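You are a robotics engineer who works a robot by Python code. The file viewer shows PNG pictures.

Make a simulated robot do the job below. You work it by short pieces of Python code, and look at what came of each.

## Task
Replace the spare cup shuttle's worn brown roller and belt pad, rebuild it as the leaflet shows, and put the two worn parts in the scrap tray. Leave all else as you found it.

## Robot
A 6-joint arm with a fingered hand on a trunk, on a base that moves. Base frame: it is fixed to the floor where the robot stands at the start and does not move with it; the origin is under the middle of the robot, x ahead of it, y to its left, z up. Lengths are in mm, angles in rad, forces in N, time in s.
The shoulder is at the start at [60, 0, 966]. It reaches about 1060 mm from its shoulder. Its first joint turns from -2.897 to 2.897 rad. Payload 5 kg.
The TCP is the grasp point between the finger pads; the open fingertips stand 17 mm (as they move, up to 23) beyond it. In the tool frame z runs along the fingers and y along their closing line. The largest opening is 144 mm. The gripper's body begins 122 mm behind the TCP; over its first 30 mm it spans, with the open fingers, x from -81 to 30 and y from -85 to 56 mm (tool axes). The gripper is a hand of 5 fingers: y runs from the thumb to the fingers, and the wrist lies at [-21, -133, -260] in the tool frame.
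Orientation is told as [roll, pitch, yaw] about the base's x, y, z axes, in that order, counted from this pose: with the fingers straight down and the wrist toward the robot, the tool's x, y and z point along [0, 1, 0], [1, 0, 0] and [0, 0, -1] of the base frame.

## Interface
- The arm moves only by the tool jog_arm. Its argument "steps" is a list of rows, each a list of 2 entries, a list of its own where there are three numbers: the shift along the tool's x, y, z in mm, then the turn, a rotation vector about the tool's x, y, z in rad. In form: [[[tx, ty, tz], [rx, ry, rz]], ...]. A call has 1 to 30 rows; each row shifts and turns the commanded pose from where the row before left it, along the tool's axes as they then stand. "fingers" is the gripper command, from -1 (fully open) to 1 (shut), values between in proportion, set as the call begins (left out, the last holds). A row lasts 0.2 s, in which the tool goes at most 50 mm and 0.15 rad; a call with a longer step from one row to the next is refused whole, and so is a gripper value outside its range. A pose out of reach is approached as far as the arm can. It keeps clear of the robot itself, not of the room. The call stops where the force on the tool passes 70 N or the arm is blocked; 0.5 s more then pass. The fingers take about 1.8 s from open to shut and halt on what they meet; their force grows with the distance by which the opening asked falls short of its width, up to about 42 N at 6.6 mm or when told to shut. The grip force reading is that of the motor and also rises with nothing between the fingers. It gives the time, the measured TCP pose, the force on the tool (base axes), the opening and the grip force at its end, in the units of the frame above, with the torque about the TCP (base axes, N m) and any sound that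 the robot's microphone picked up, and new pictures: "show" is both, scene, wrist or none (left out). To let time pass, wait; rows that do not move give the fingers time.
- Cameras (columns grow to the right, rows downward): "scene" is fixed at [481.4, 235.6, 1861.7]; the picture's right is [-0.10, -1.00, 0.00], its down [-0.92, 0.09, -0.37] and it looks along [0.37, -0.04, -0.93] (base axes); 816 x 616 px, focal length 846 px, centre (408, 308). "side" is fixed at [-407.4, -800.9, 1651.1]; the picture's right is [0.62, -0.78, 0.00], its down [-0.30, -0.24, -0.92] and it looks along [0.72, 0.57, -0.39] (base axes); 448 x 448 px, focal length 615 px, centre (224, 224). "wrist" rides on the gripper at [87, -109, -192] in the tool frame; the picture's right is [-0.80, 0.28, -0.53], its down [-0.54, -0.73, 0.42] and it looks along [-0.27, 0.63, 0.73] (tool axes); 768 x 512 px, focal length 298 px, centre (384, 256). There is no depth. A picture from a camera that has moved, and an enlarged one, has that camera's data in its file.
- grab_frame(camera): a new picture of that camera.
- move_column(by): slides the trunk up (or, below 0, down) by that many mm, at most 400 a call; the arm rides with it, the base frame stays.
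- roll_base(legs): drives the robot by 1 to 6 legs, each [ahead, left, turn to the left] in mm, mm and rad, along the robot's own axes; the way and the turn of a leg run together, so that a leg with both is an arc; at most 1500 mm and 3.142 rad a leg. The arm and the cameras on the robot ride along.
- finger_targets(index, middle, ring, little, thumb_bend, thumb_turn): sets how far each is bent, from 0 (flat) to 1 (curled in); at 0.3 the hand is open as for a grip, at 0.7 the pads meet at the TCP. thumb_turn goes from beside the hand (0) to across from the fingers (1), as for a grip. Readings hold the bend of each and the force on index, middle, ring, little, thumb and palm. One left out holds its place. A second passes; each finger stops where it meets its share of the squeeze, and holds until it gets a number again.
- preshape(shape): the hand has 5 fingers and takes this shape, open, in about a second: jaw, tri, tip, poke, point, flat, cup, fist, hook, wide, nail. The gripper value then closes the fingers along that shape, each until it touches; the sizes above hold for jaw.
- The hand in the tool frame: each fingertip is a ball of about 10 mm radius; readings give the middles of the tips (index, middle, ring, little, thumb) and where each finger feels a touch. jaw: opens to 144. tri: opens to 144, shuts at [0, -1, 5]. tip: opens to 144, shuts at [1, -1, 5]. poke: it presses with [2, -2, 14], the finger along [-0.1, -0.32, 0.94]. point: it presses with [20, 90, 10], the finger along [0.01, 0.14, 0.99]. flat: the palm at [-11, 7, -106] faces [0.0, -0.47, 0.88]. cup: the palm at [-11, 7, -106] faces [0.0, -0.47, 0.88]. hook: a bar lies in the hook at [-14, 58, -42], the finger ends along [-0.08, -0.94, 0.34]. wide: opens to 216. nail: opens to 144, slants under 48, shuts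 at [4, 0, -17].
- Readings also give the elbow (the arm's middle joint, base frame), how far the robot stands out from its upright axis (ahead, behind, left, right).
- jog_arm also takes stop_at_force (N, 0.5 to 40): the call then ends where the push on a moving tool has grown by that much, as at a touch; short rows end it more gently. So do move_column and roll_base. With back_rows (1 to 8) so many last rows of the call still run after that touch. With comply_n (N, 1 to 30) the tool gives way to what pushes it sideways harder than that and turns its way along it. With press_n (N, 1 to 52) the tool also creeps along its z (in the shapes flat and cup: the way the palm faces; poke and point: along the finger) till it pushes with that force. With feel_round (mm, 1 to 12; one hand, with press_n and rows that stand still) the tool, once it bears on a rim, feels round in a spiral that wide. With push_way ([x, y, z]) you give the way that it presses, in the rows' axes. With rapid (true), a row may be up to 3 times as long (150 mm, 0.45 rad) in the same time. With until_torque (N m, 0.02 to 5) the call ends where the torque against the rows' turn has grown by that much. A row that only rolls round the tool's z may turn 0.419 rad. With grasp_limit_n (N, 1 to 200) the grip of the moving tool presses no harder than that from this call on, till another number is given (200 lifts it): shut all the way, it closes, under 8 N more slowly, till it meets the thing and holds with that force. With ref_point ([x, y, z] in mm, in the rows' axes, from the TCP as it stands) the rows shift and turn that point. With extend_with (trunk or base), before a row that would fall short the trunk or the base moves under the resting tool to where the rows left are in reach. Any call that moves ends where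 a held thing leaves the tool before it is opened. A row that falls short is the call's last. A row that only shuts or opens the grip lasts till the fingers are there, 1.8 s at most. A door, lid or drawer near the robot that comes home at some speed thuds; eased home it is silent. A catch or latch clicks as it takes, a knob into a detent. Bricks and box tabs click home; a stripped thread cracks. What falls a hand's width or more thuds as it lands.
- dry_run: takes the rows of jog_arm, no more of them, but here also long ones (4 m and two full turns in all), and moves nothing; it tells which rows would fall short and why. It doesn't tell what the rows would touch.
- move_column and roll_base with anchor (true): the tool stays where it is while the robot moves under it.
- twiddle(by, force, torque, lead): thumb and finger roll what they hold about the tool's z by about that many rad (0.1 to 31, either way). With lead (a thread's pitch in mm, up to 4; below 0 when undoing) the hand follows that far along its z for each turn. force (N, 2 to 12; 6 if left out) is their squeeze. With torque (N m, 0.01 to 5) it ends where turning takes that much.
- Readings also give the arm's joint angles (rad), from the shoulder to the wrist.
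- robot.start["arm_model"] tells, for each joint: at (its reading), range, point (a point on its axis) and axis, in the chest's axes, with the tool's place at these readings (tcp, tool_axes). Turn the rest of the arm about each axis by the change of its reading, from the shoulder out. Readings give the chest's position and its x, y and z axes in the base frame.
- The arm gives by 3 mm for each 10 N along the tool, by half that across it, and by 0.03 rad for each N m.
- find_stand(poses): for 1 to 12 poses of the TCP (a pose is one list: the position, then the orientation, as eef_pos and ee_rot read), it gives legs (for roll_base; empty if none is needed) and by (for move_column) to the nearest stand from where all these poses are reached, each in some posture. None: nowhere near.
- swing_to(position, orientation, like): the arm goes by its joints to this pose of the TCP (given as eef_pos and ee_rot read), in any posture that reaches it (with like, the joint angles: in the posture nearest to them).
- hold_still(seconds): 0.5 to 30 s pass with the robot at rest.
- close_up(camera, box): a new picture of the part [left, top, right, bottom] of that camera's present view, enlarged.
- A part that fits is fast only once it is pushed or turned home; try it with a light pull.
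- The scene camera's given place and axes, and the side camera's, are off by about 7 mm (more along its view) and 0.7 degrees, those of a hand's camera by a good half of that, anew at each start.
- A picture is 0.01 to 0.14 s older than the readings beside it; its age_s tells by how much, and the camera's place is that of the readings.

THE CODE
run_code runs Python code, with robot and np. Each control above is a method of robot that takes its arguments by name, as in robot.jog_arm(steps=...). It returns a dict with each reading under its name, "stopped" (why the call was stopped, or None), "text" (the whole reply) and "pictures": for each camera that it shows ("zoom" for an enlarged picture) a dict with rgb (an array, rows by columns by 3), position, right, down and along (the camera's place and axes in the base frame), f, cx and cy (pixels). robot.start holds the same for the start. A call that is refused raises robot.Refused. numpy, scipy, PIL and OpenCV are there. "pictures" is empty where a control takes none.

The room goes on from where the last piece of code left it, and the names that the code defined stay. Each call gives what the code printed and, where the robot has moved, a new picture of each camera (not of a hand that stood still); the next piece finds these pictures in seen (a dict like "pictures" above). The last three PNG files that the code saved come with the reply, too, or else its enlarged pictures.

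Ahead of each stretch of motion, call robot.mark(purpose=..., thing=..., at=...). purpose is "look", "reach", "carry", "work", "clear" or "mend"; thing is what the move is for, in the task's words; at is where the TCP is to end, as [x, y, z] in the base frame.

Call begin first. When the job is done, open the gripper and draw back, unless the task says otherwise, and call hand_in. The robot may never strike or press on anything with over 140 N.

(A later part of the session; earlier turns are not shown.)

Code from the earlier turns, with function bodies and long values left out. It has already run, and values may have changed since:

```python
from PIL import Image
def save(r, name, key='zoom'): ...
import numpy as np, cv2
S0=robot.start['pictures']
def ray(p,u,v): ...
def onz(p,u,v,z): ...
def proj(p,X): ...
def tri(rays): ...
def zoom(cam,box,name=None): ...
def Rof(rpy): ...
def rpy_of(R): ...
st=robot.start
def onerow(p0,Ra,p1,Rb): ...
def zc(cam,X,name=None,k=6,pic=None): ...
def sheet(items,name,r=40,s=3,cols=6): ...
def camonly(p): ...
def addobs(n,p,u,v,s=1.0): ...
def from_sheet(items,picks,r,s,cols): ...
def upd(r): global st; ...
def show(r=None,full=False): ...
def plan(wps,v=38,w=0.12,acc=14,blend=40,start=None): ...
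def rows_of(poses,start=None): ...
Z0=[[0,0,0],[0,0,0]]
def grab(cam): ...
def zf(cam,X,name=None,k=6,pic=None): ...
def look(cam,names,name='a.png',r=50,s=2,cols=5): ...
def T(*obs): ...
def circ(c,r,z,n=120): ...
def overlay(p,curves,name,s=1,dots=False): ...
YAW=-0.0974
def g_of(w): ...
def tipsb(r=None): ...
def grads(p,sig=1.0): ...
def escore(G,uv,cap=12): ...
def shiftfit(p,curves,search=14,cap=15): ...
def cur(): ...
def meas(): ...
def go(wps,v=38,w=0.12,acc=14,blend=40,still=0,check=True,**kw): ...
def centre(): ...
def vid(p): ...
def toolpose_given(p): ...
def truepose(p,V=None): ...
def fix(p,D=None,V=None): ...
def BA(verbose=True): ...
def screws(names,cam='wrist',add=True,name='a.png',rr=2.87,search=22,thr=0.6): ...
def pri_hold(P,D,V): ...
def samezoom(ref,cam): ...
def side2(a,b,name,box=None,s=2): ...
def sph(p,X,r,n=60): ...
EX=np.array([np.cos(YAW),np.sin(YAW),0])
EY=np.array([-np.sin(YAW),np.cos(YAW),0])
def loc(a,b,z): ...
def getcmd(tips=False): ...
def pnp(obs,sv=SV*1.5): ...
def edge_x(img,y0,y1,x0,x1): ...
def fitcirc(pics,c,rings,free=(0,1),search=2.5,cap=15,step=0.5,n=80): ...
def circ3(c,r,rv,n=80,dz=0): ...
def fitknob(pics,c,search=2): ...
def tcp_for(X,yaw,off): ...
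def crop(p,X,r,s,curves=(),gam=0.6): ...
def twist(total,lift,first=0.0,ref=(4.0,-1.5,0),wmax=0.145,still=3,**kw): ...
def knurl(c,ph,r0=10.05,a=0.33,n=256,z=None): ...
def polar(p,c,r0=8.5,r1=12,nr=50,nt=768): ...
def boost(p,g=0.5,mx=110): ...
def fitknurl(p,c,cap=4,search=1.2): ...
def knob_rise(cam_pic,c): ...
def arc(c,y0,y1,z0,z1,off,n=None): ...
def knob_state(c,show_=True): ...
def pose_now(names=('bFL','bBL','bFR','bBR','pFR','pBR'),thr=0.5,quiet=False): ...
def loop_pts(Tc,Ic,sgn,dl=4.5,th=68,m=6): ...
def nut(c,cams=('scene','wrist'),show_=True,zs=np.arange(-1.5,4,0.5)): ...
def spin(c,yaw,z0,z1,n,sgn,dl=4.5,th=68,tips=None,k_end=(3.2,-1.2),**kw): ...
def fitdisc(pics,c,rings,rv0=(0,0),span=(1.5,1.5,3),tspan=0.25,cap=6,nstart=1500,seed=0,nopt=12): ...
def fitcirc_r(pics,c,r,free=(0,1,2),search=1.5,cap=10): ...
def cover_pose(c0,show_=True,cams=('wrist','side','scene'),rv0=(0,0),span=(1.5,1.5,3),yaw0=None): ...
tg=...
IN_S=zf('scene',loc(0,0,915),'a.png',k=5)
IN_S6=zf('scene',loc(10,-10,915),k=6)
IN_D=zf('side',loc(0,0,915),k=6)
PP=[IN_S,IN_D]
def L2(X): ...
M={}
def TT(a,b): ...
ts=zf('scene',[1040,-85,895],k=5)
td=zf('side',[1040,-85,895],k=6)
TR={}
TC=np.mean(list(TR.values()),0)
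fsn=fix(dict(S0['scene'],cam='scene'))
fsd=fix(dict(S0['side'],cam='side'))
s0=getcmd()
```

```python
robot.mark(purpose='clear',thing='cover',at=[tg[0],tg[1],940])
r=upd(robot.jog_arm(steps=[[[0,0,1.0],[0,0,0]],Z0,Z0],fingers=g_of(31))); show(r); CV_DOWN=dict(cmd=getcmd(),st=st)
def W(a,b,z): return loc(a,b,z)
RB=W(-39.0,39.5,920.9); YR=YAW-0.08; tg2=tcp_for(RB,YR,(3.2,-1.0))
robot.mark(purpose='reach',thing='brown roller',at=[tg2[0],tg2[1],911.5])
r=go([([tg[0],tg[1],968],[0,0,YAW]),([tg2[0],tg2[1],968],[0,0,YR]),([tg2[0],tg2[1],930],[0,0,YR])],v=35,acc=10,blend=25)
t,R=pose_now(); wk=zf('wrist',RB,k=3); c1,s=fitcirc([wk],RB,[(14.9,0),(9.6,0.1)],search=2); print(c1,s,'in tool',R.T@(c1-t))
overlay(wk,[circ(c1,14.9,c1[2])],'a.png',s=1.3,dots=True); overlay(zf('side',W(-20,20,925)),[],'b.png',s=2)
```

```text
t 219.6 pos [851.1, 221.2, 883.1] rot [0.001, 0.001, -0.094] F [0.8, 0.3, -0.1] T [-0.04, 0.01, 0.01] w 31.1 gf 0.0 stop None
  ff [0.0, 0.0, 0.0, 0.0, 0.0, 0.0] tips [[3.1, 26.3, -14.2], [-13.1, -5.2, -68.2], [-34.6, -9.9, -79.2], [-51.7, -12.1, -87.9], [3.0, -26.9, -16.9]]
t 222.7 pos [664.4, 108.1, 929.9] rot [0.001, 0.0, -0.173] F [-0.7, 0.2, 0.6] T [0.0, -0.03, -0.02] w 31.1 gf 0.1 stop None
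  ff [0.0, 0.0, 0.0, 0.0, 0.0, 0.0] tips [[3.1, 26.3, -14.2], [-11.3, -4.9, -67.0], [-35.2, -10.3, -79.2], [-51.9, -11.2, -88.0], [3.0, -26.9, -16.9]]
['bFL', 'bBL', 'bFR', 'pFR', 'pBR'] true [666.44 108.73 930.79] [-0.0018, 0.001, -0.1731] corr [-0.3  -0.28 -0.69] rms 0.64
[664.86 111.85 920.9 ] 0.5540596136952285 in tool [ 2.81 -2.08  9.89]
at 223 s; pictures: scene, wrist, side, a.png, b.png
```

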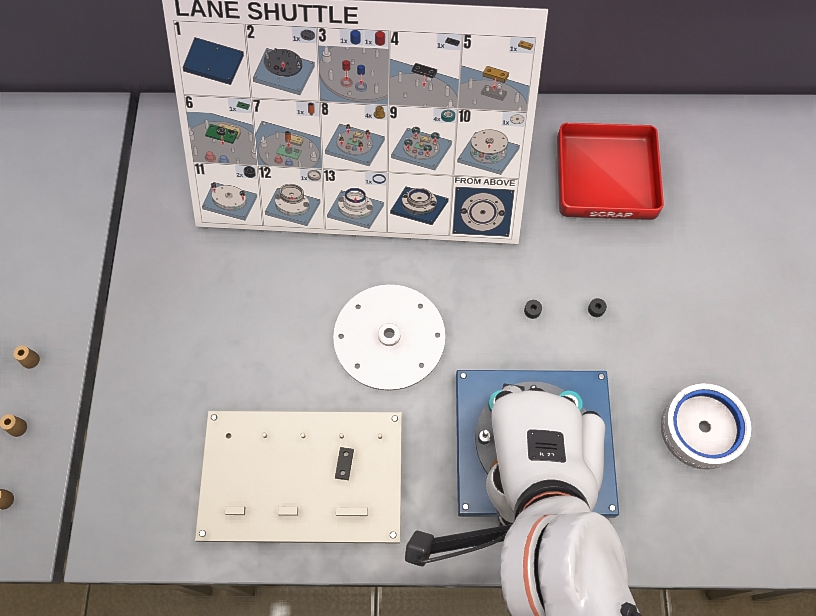

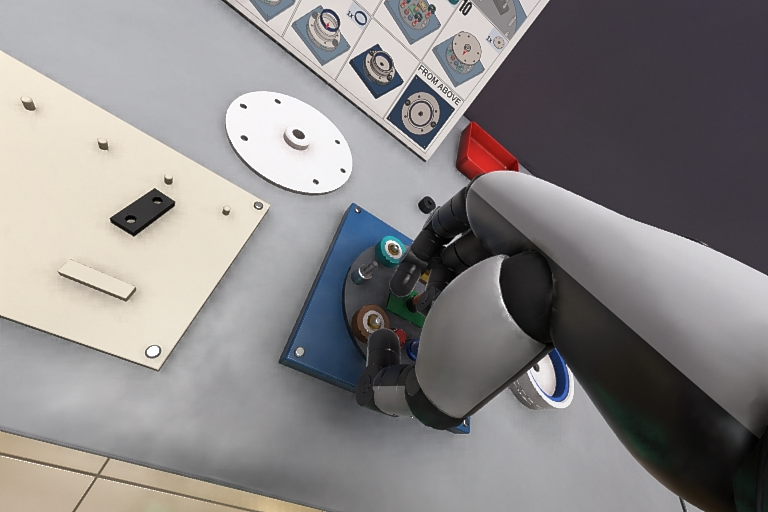

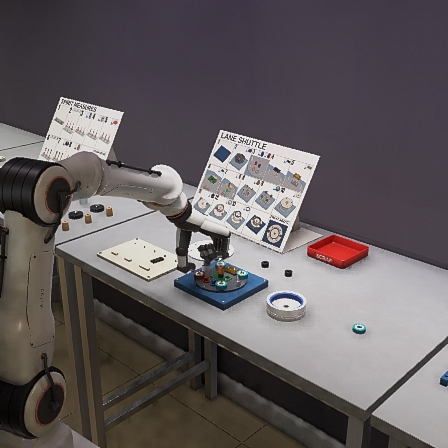

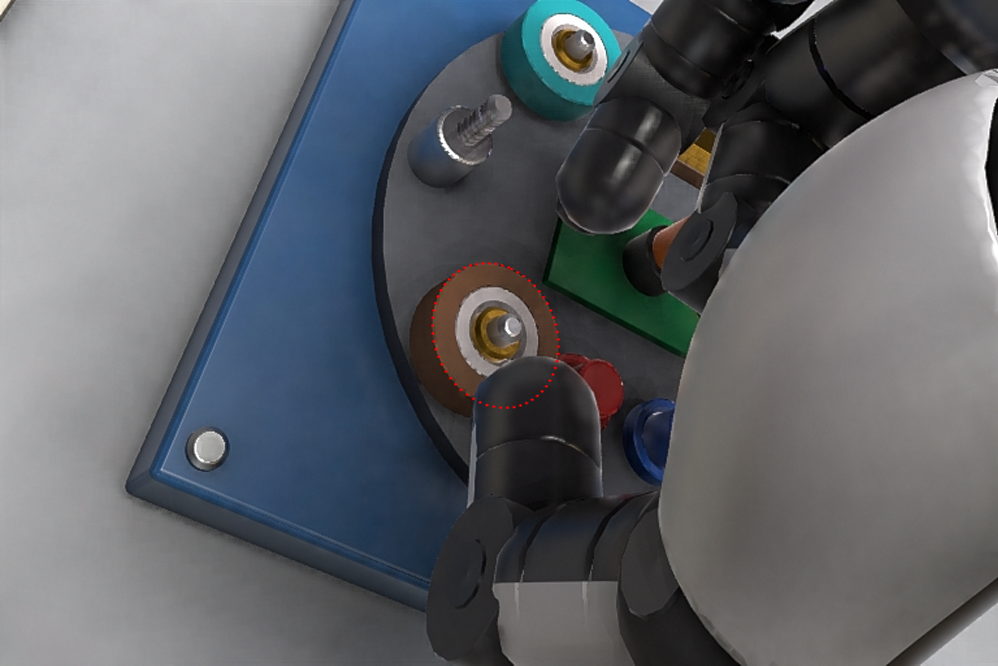

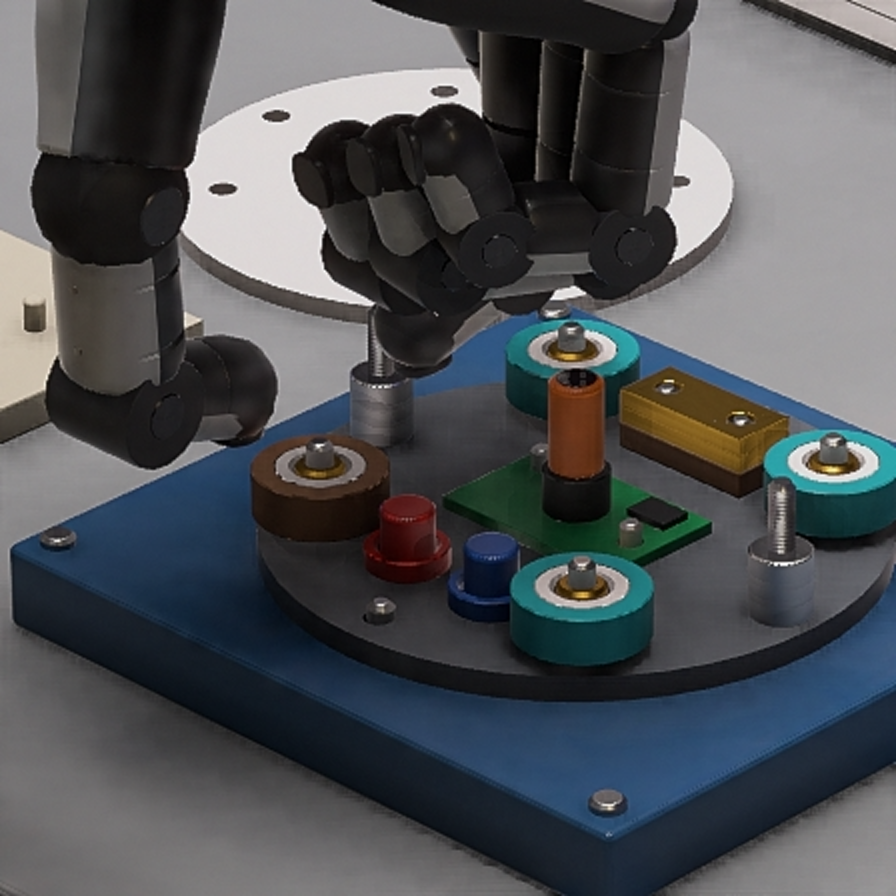

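```python
r=upd(robot.jog_arm(steps=[[[-0.4,-0.7,4],[0,0,0]],[[-0.3,-0.4,5],[0,0,0]],[[0,0,5],[0,0,0]],[[0,0,3.5],[0,0,0]],[[0,0,1.5],[0,0,0]]],stop_at_force=3)); show(r); print(r.get('touch'))
t,R=pose_now(); print('roller top in tool',R.T@(c1-t))
if not r['stopped']:
    r=upd(robot.jog_arm(steps=[Z0]*7,fingers=1,grasp_limit_n=10)); show(r); print(r.get('touch'),r.get('mean force'))
    t,R=pose_now(); print('roller top in tool',R.T@(c1-t)); RB_GRIP=dict(true=(t,R),cmd=getcmd())
wk=zf('wrist',RB,'a.png',k=4); overlay(zf('side',W(-20,20,925)),[],'b.png',s=2)
```

```text
t 224.2 pos [665.6, 107.7, 912.8] rot [0.001, 0.0, -0.173] F [0.3, -0.3, 0.6] T [-0.04, -0.01, -0.02] w 31.1 gf 0.0 stop None
  ff [0.1, 0.0, 0.0, 0.2, 0.0, 0.0] tips [[3.1, 26.3, -14.2], [-11.3, -4.9, -67.0], [-35.2, -10.3, -79.2], [-51.9, -11.2, -88.0], [3.0, -26.9, -16.9]]
None
['bFL', 'bBL', 'bFR', 'pFR', 'pBR'] true [665.31 107.59 913.23] [-0.0017, 0.0012, -0.174] corr [-0.66 -0.71  1.7 ] rms 0.63
roller top in tool [ 4.1  -1.19 -7.68]
t 226.4 pos [665.7, 107.5, 912.7] rot [0.001, 0.0, -0.173] F [1.0, -0.3, -0.4] T [-0.02, 0.02, -0.01] w 19.3 gf 10.3 stop None
  ff [9.5, 0.1, 0.0, 0.0, 8.3, 0.0] tips [[4.4, 18.8, -14.2], [-12.3, -2.9, -83.0], [-36.3, -6.8, -92.7], [-51.6, -8.1, -99.6], [2.7, -24.2, -17.6]]
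[[4.6, 13.6, -5.9], None, None, None, [2.9, -15.9, -7.0]] [0.87, -0.18, 0.32]
['bFL', 'bBL', 'bFR', 'pFR', 'pBR'] true [665.34 107.6  912.97] [-0.002, 0.0015, -0.1736] corr [-0.69 -0.56  1.63] rms 0.62
roller top in tool [ 4.08 -1.22 -7.94]
at 226 s; pictures: scene, wrist, side, a.png, b.png
```

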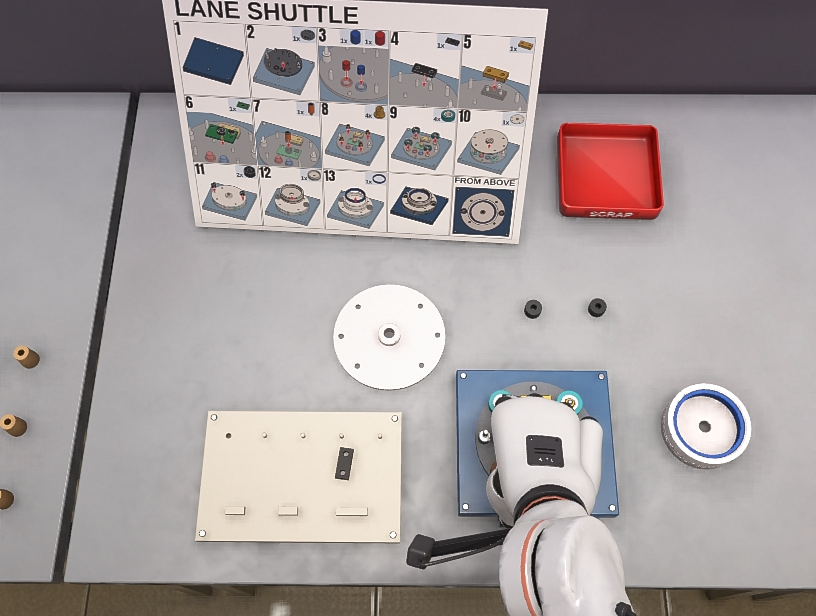

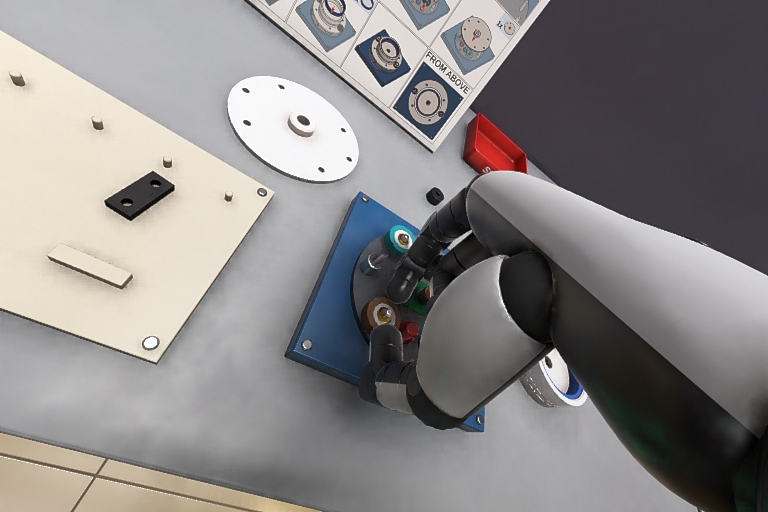

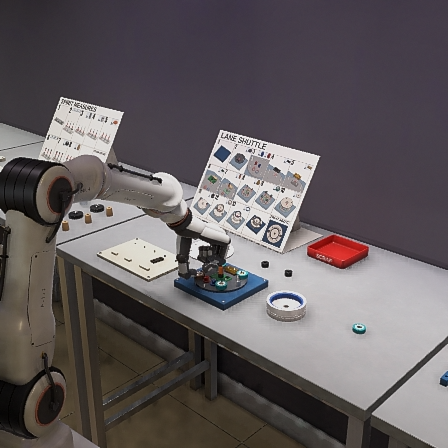

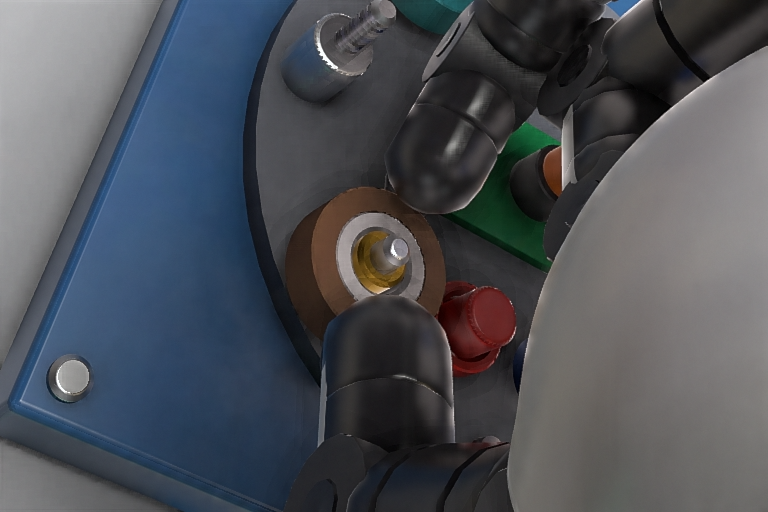

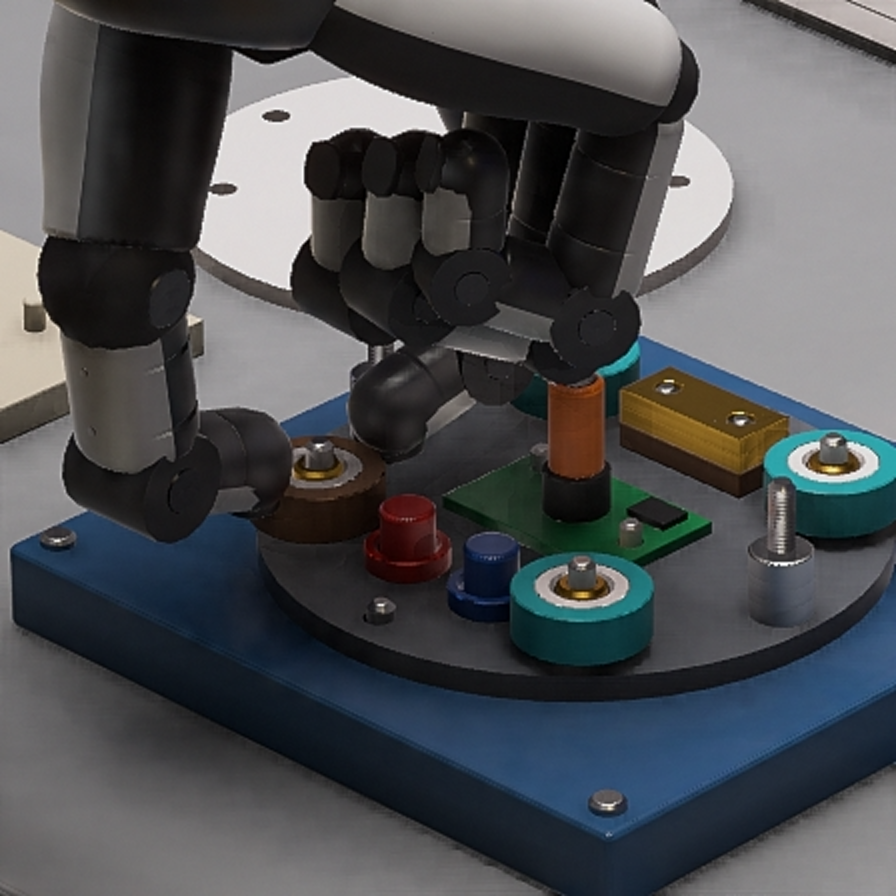

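```python
r=upd(robot.jog_arm(steps=[Z0,[[0.4,0,1.5],[0,0,0]],[[0,0,1.3],[0,0,0]]],fingers=g_of(24))); show(r)
r=upd(robot.jog_arm(steps=[Z0]*6,fingers=1,grasp_limit_n=10)); show(r); print(r.get('touch'),r.get('mean force'))
t,R=pose_now(); print('roller top in tool',R.T@(c1-t)); RB_GRIP=dict(true=(t,R),cmd=getcmd()); print(RB_GRIP['cmd'][0])
robot.mark(purpose='carry',thing='brown roller',at=[1058,-95,905])
r=upd(robot.jog_arm(steps=[[[0,0,-2],[0,0,0]]]+[[[0,0,-3],[0,0,0]]]*3,stop_at_force=3)); show(r); print(r.get('touch'))
wk=zf('wrist',RB+[0,0,5],'a.png',k=4); overlay(zf('side',W(-20,20,925)),[],'b.png',s=2)
```

```text
t 227.9 pos [664.7, 106.9, 908.6] rot [0.001, 0.0, -0.173] F [0.1, -0.7, -0.2] T [0.0, 0.0, -0.04] w 25.5 gf 0.0 stop None
  ff [0.0, 0.0, 0.0, 0.0, 0.1, 0.0] tips [[3.1, 22.9, -16.1], [-12.1, -5.7, -69.5], [-35.8, -10.4, -79.1], [-52.7, -10.5, -90.3], [2.7, -24.2, -17.6]]
t 229.8 pos [665.0, 107.2, 909.1] rot [0.001, -0.001, -0.173] F [0.0, 0.6, 2.0] T [0.03, -0.01, 0.01] w 21.8 gf 10.2 stop None
  ff [8.9, 0.0, 0.0, 0.0, 8.6, 0.0] tips [[4.4, 21.1, -16.3], [-11.4, -2.2, -82.3], [-35.2, -8.2, -92.2], [-51.8, -7.6, -98.9], [3.4, -21.1, -17.9]]
[[4.3, 15.1, -7.9], None, None, None, [4.1, -15.1, -7.5]] [0.06, -0.17, 1.79]
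['bFL', 'bFR', 'pFR', 'pBR'] true [664.66 107.42 910.51] [-0.0016, 0.0011, -0.1736] corr [-0.41 -1.95  0.56] rms 0.52
roller top in tool [  4.37  -0.58 -10.39]
[664.35 107.7  909.  ]
t 231.4 pos [664.9, 107.6, 919.0] rot [0.001, 0.0, -0.173] F [-0.9, -0.4, 0.4] T [0.03, 0.02, 0.0] w 21.7 gf 10.3 stop None
  ff [8.0, 0.0, 0.0, 0.1, 8.7, 0.0] tips [[4.4, 21.1, -16.3], [-11.4, -2.2, -82.3], [-34.0, -6.7, -92.8], [-53.1, -7.7, -100.8], [3.4, -21.1, -17.9]]
[[4.4, 14.1, -8.1], None, None, None, [4.0, -15.2, -8.0]]
at 231 s; pictures: scene, wrist, side, a.png, b.png
```

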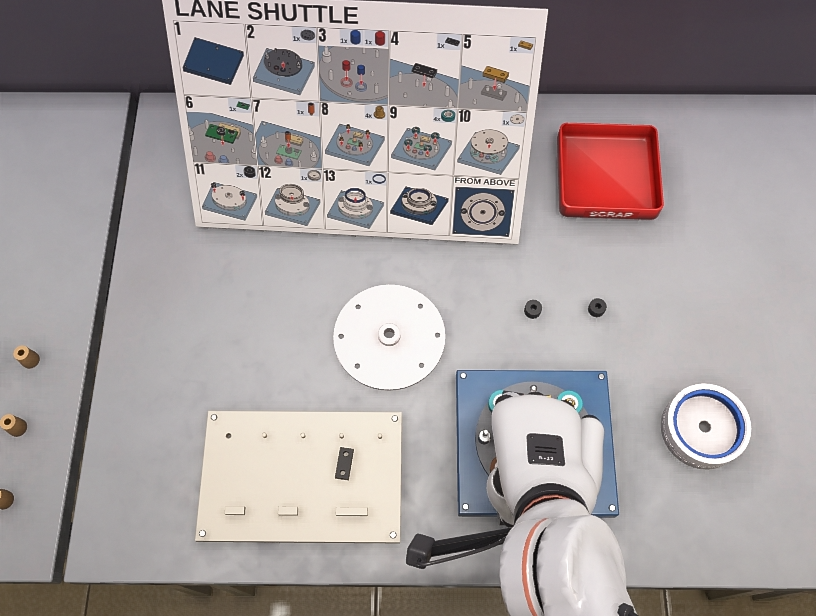

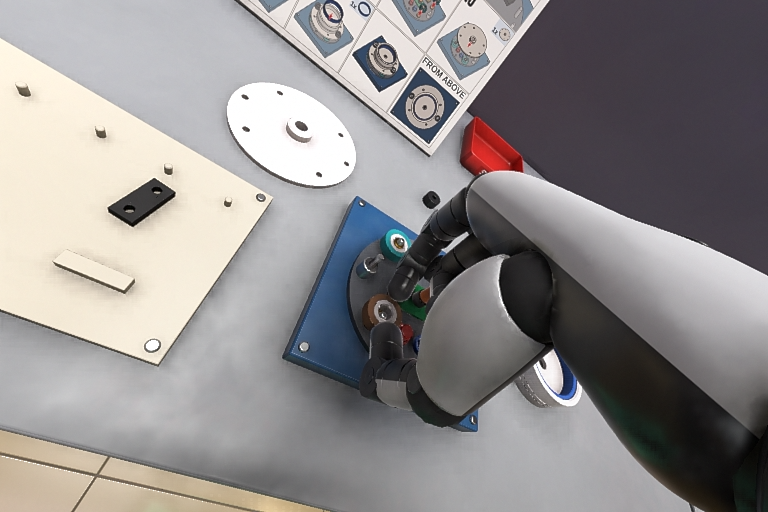

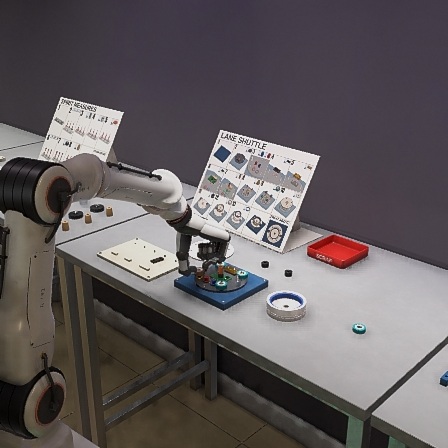

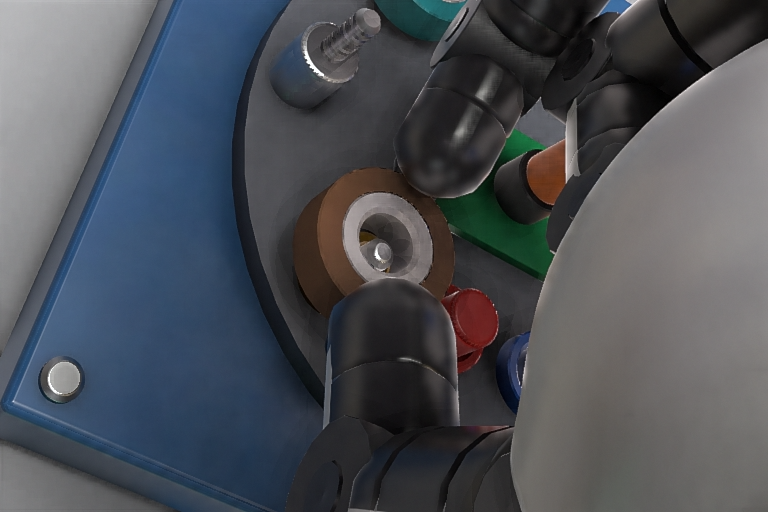

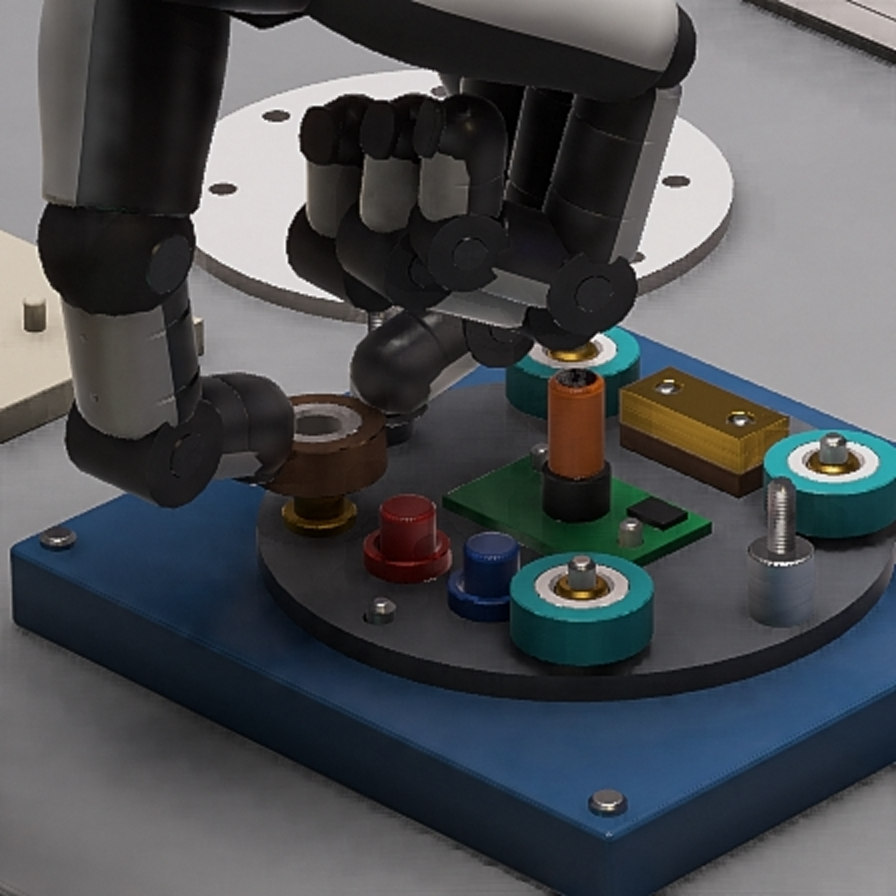

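```python
pc,_=getcmd()
DROP=([1060,-92,919],[0,-0.56,-0.13])
r=go([([pc[0],pc[1],975],[0,0,YR]),([900,-45,985],[0,-0.3,-0.13]),([1050,-91,965],DROP[1]),([1060,-92,940],DROP[1])],v=38,acc=9,blend=35)
r=go([DROP],v=6,acc=4,stop_at_force=2.5); print(r.get('touch'))
overlay(zf('side',[1040,-85,905],k=6),[],'b.png',s=2)
IN_S2=zf('scene',loc(0,0,915),'a.png',k=5)
```

```text
t 235.5 pos [1059.9, -92.6, 938.8] rot [-0.001, -0.561, -0.13] F [-0.4, -0.2, 0.0] T [-0.05, -0.02, 0.01] w 21.7 gf 9.9 stop None
  ff [7.9, 0.0, 0.0, 0.0, 7.9, 0.0] tips [[4.4, 21.1, -16.3], [-11.4, -2.2, -82.3], [-34.0, -6.7, -92.8], [-53.1, -7.7, -100.8], [3.4, -21.1, -17.9]]
t 237.5 pos [1060.5, -92.1, 918.7] rot [-0.002, -0.563, -0.127] F [0.0, 0.1, 0.6] T [0.0, 0.0, 0.01] w 21.7 gf 10.1 stop None
  ff [8.0, 0.0, 0.1, 0.0, 7.9, 0.1] tips [[4.4, 21.1, -16.3], [-11.4, -2.2, -82.3], [-34.0, -6.7, -92.8], [-53.1, -7.7, -100.8], [3.4, -21.1, -17.9]]
[[4.5, 14.3, -6.2], None, None, None, [4.2, -14.1, -7.1]]
at 238 s; pictures: scene, wrist, side, b.png, a.png
```

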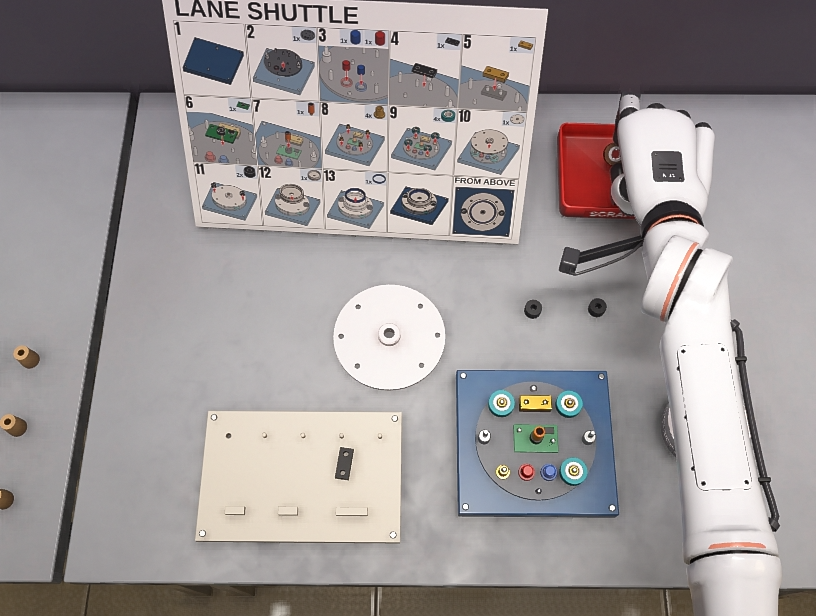

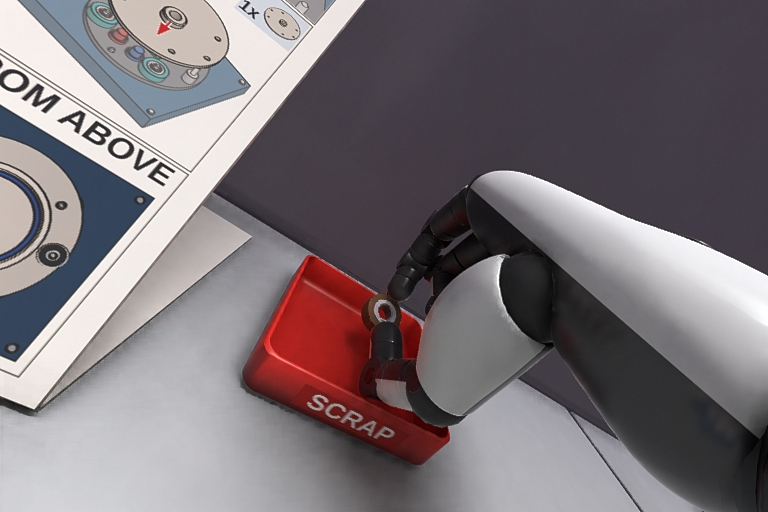

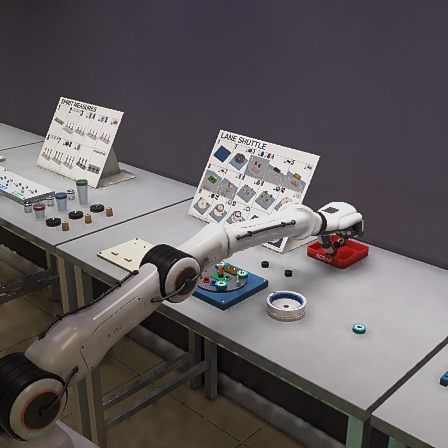

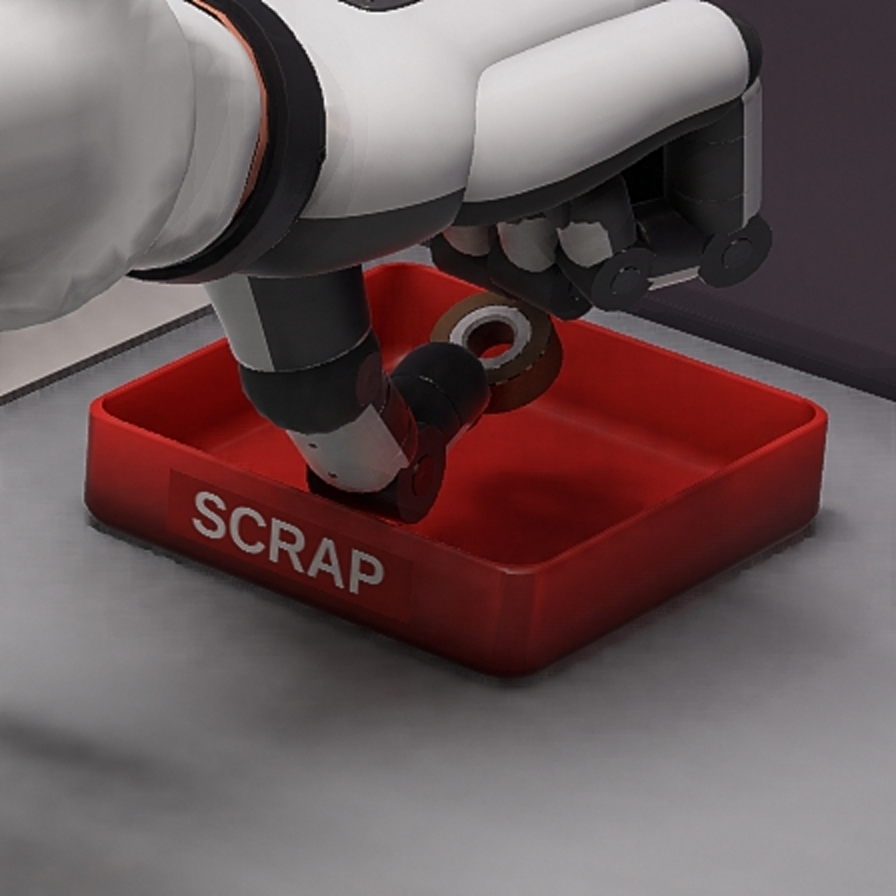

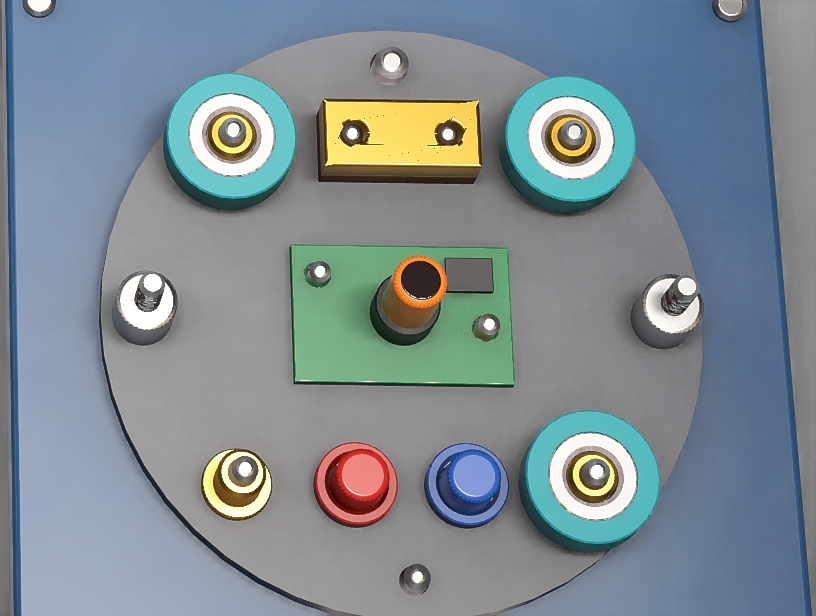

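```python
robot.mark(purpose='clear',thing='brown roller',at=[1050,-91,970])
r=upd(robot.jog_arm(steps=[Z0]*3,fingers=g_of(28))); show(r); print([k for k in r if 'sound' in k.lower()], r.get('sound'))
sn,_=fitcirc([IN_S2,IN_D],loc(0,0.6,941.2),[(4.4,0)],free=(0,1,2),search=1); print('sensor',sn,L2(sn))
YP=YAW-1.175; tg2=tcp_for(sn,YP,(3.4,-1.0))
robot.mark(purpose='reach',thing='sensor board',at=[tg2[0],tg2[1],909])
r=go([([1054,-91,975],[0,-0.56,-0.13]),([880,-20,985],[0,-0.15,-0.6]),([tg2[0],tg2[1],975],[0,0,YP]),([tg2[0],tg2[1],940],[0,0,YP])],v=38,acc=10,blend=35,fingers=g_of(20))
t,R=pose_now(); print('sensor in tool',R.T@(sn-t))
wk=zf('wrist',loc(0,10,925),'a.png',k=2.5); overlay(zf('side',W(0,0,930)),[],'b.png',s=2); zf('scene',TC,'c.png',k=5)
```

```text
t 238.9 pos [1060.3, -92.0, 918.4] rot [-0.001, -0.56, -0.127] F [0.7, 1.2, 0.7] T [0.01, 0.06, 0.01] w 27.8 gf 0.0 stop None
  ff [0.0, 0.1, 0.0, 0.0, 0.8, 0.1] tips [[5.4, 23.7, -16.6], [-11.7, -4.0, -78.3], [-34.7, -7.9, -89.5], [-52.1, -9.4, -96.0], [2.3, -25.1, -17.7]]
[] None
sensor [700.33  69.02 941.17] [  0.14   0.72 941.17]
t 242.7 pos [697.1, 66.5, 939.2] rot [-0.001, -0.006, -1.27] F [-0.5, 0.1, -0.2] T [0.02, 0.02, 0.01] w 21.1 gf 0.1 stop None
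  ff [0.0, 0.0, 0.0, 0.0, 0.0, 0.0] tips [[3.9, 20.8, -16.1], [-11.9, -6.2, -66.3], [-35.2, -9.7, -78.4], [-51.5, -11.7, -87.5], [3.3, -21.6, -18.4]]
['bFL', 'bBL', 'bBR'] true [698.18  65.46 940.28] [-0.0004, -0.006, -1.2694] corr [ 0.67 -2.11 -0.34] rms 0.44
sensor in tool [ 3.11 -2.76 -0.91]
at 243 s; pictures: scene, wrist, side, a.png, b.png, c.png
```

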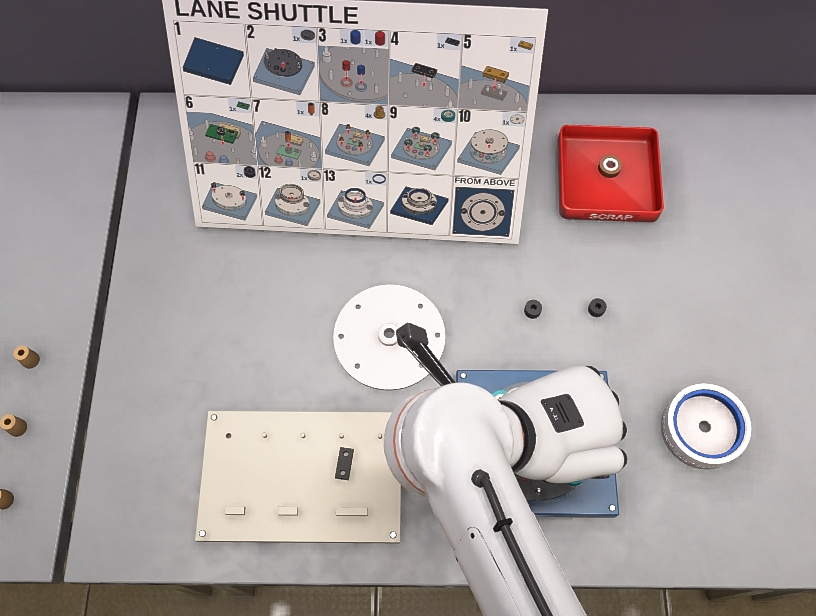

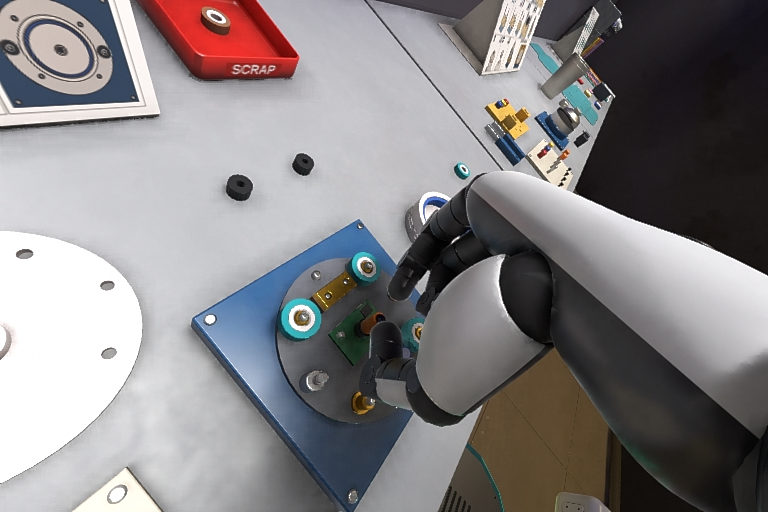

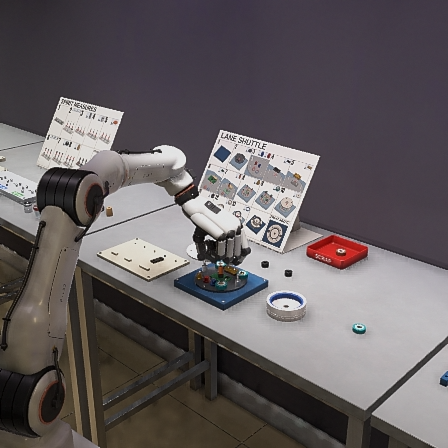

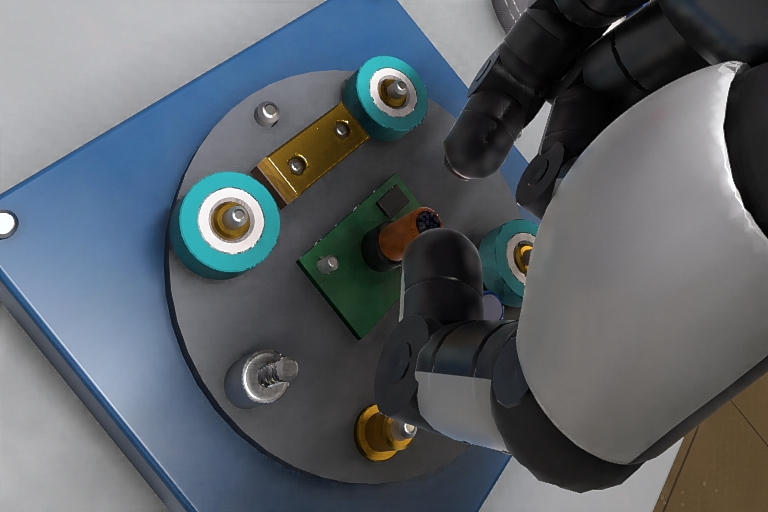

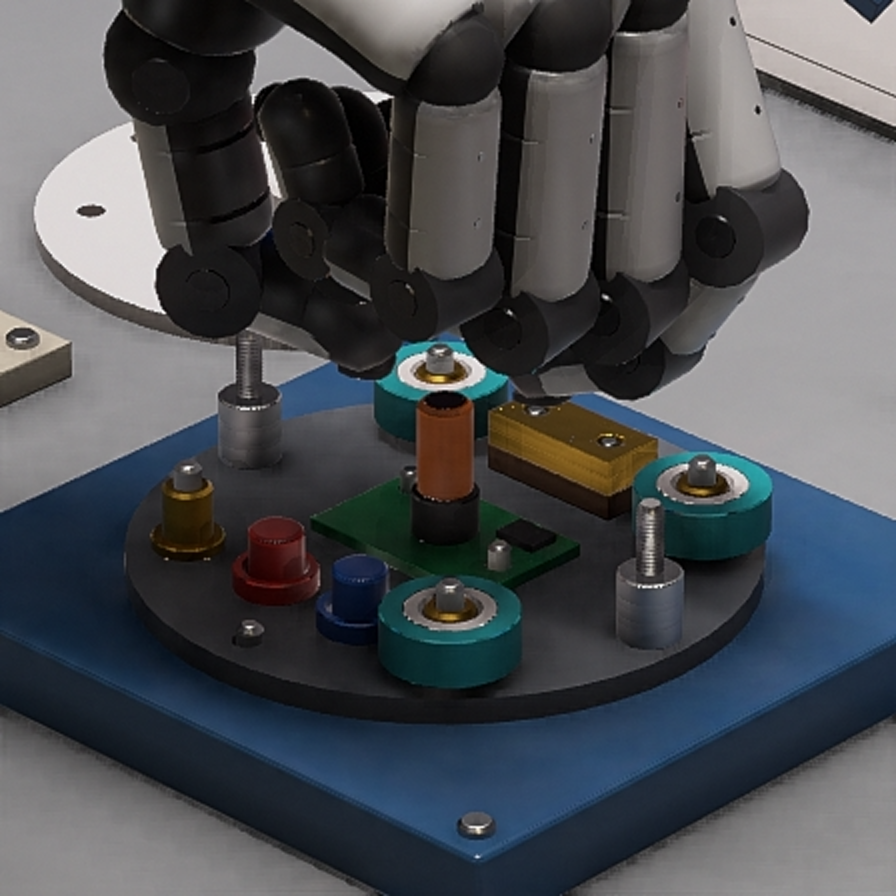

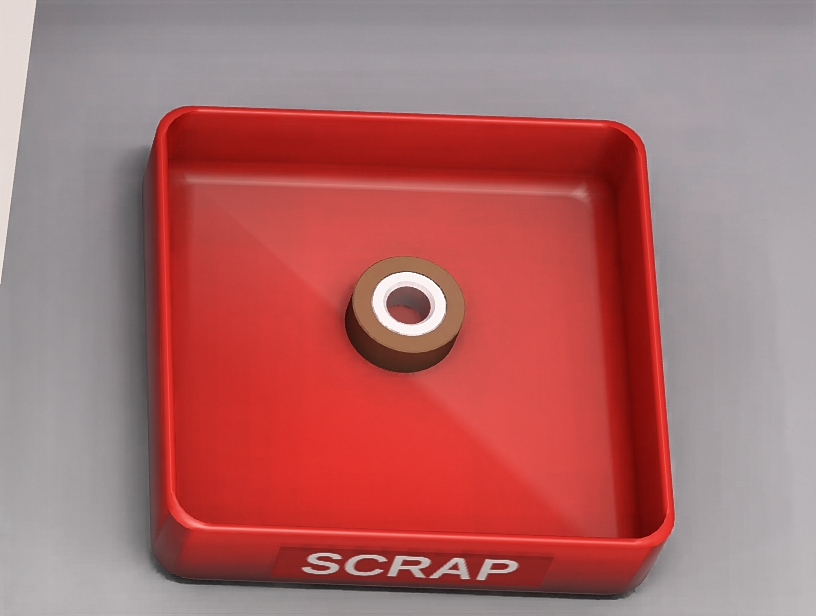

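```python
r=upd(robot.jog_arm(steps=[[[-0.2,-1.2,4],[0,0,0]],[[-0.1,-0.6,5],[0,0,0]]]+[[[0,0,5],[0,0,0]]]*3+[[[0,0,3],[0,0,0]]]*2+[[[0,0,2],[0,0,0]]],stop_at_force=2.5)); show(r); print(r.get('touch'))
t,R=pose_now(); print('sensor top in tool',R.T@(sn-t))
wk=zf('wrist',loc(0,10,920),'a.png',k=2.5); overlay(zf('side',W(0,0,925)),[],'b.png',s=2)
```

```text
t 245.2 pos [696.8, 68.9, 907.9] rot [-0.001, -0.004, -1.27] F [-0.6, 0.2, -0.3] T [0.04, 0.02, -0.01] w 21.1 gf 0.1 stop None
  ff [0.0, 0.0, 0.1, 0.0, 0.0, 0.1] tips [[3.9, 20.8, -16.1], [-11.9, -6.2, -66.3], [-35.2, -9.7, -78.4], [-51.5, -11.7, -87.5], [3.3, -21.6, -18.4]]
None
['bBL', 'bBR'] true [697.24  67.73 908.7 ] [-0.0036, -0.0046, -1.2686] corr [ 1.34 -2.15  1.  ] rms 0.08
sensor top in tool [  3.22  -0.16 -32.48]
at 245 s; pictures: scene, wrist, side, a.png, b.png
```

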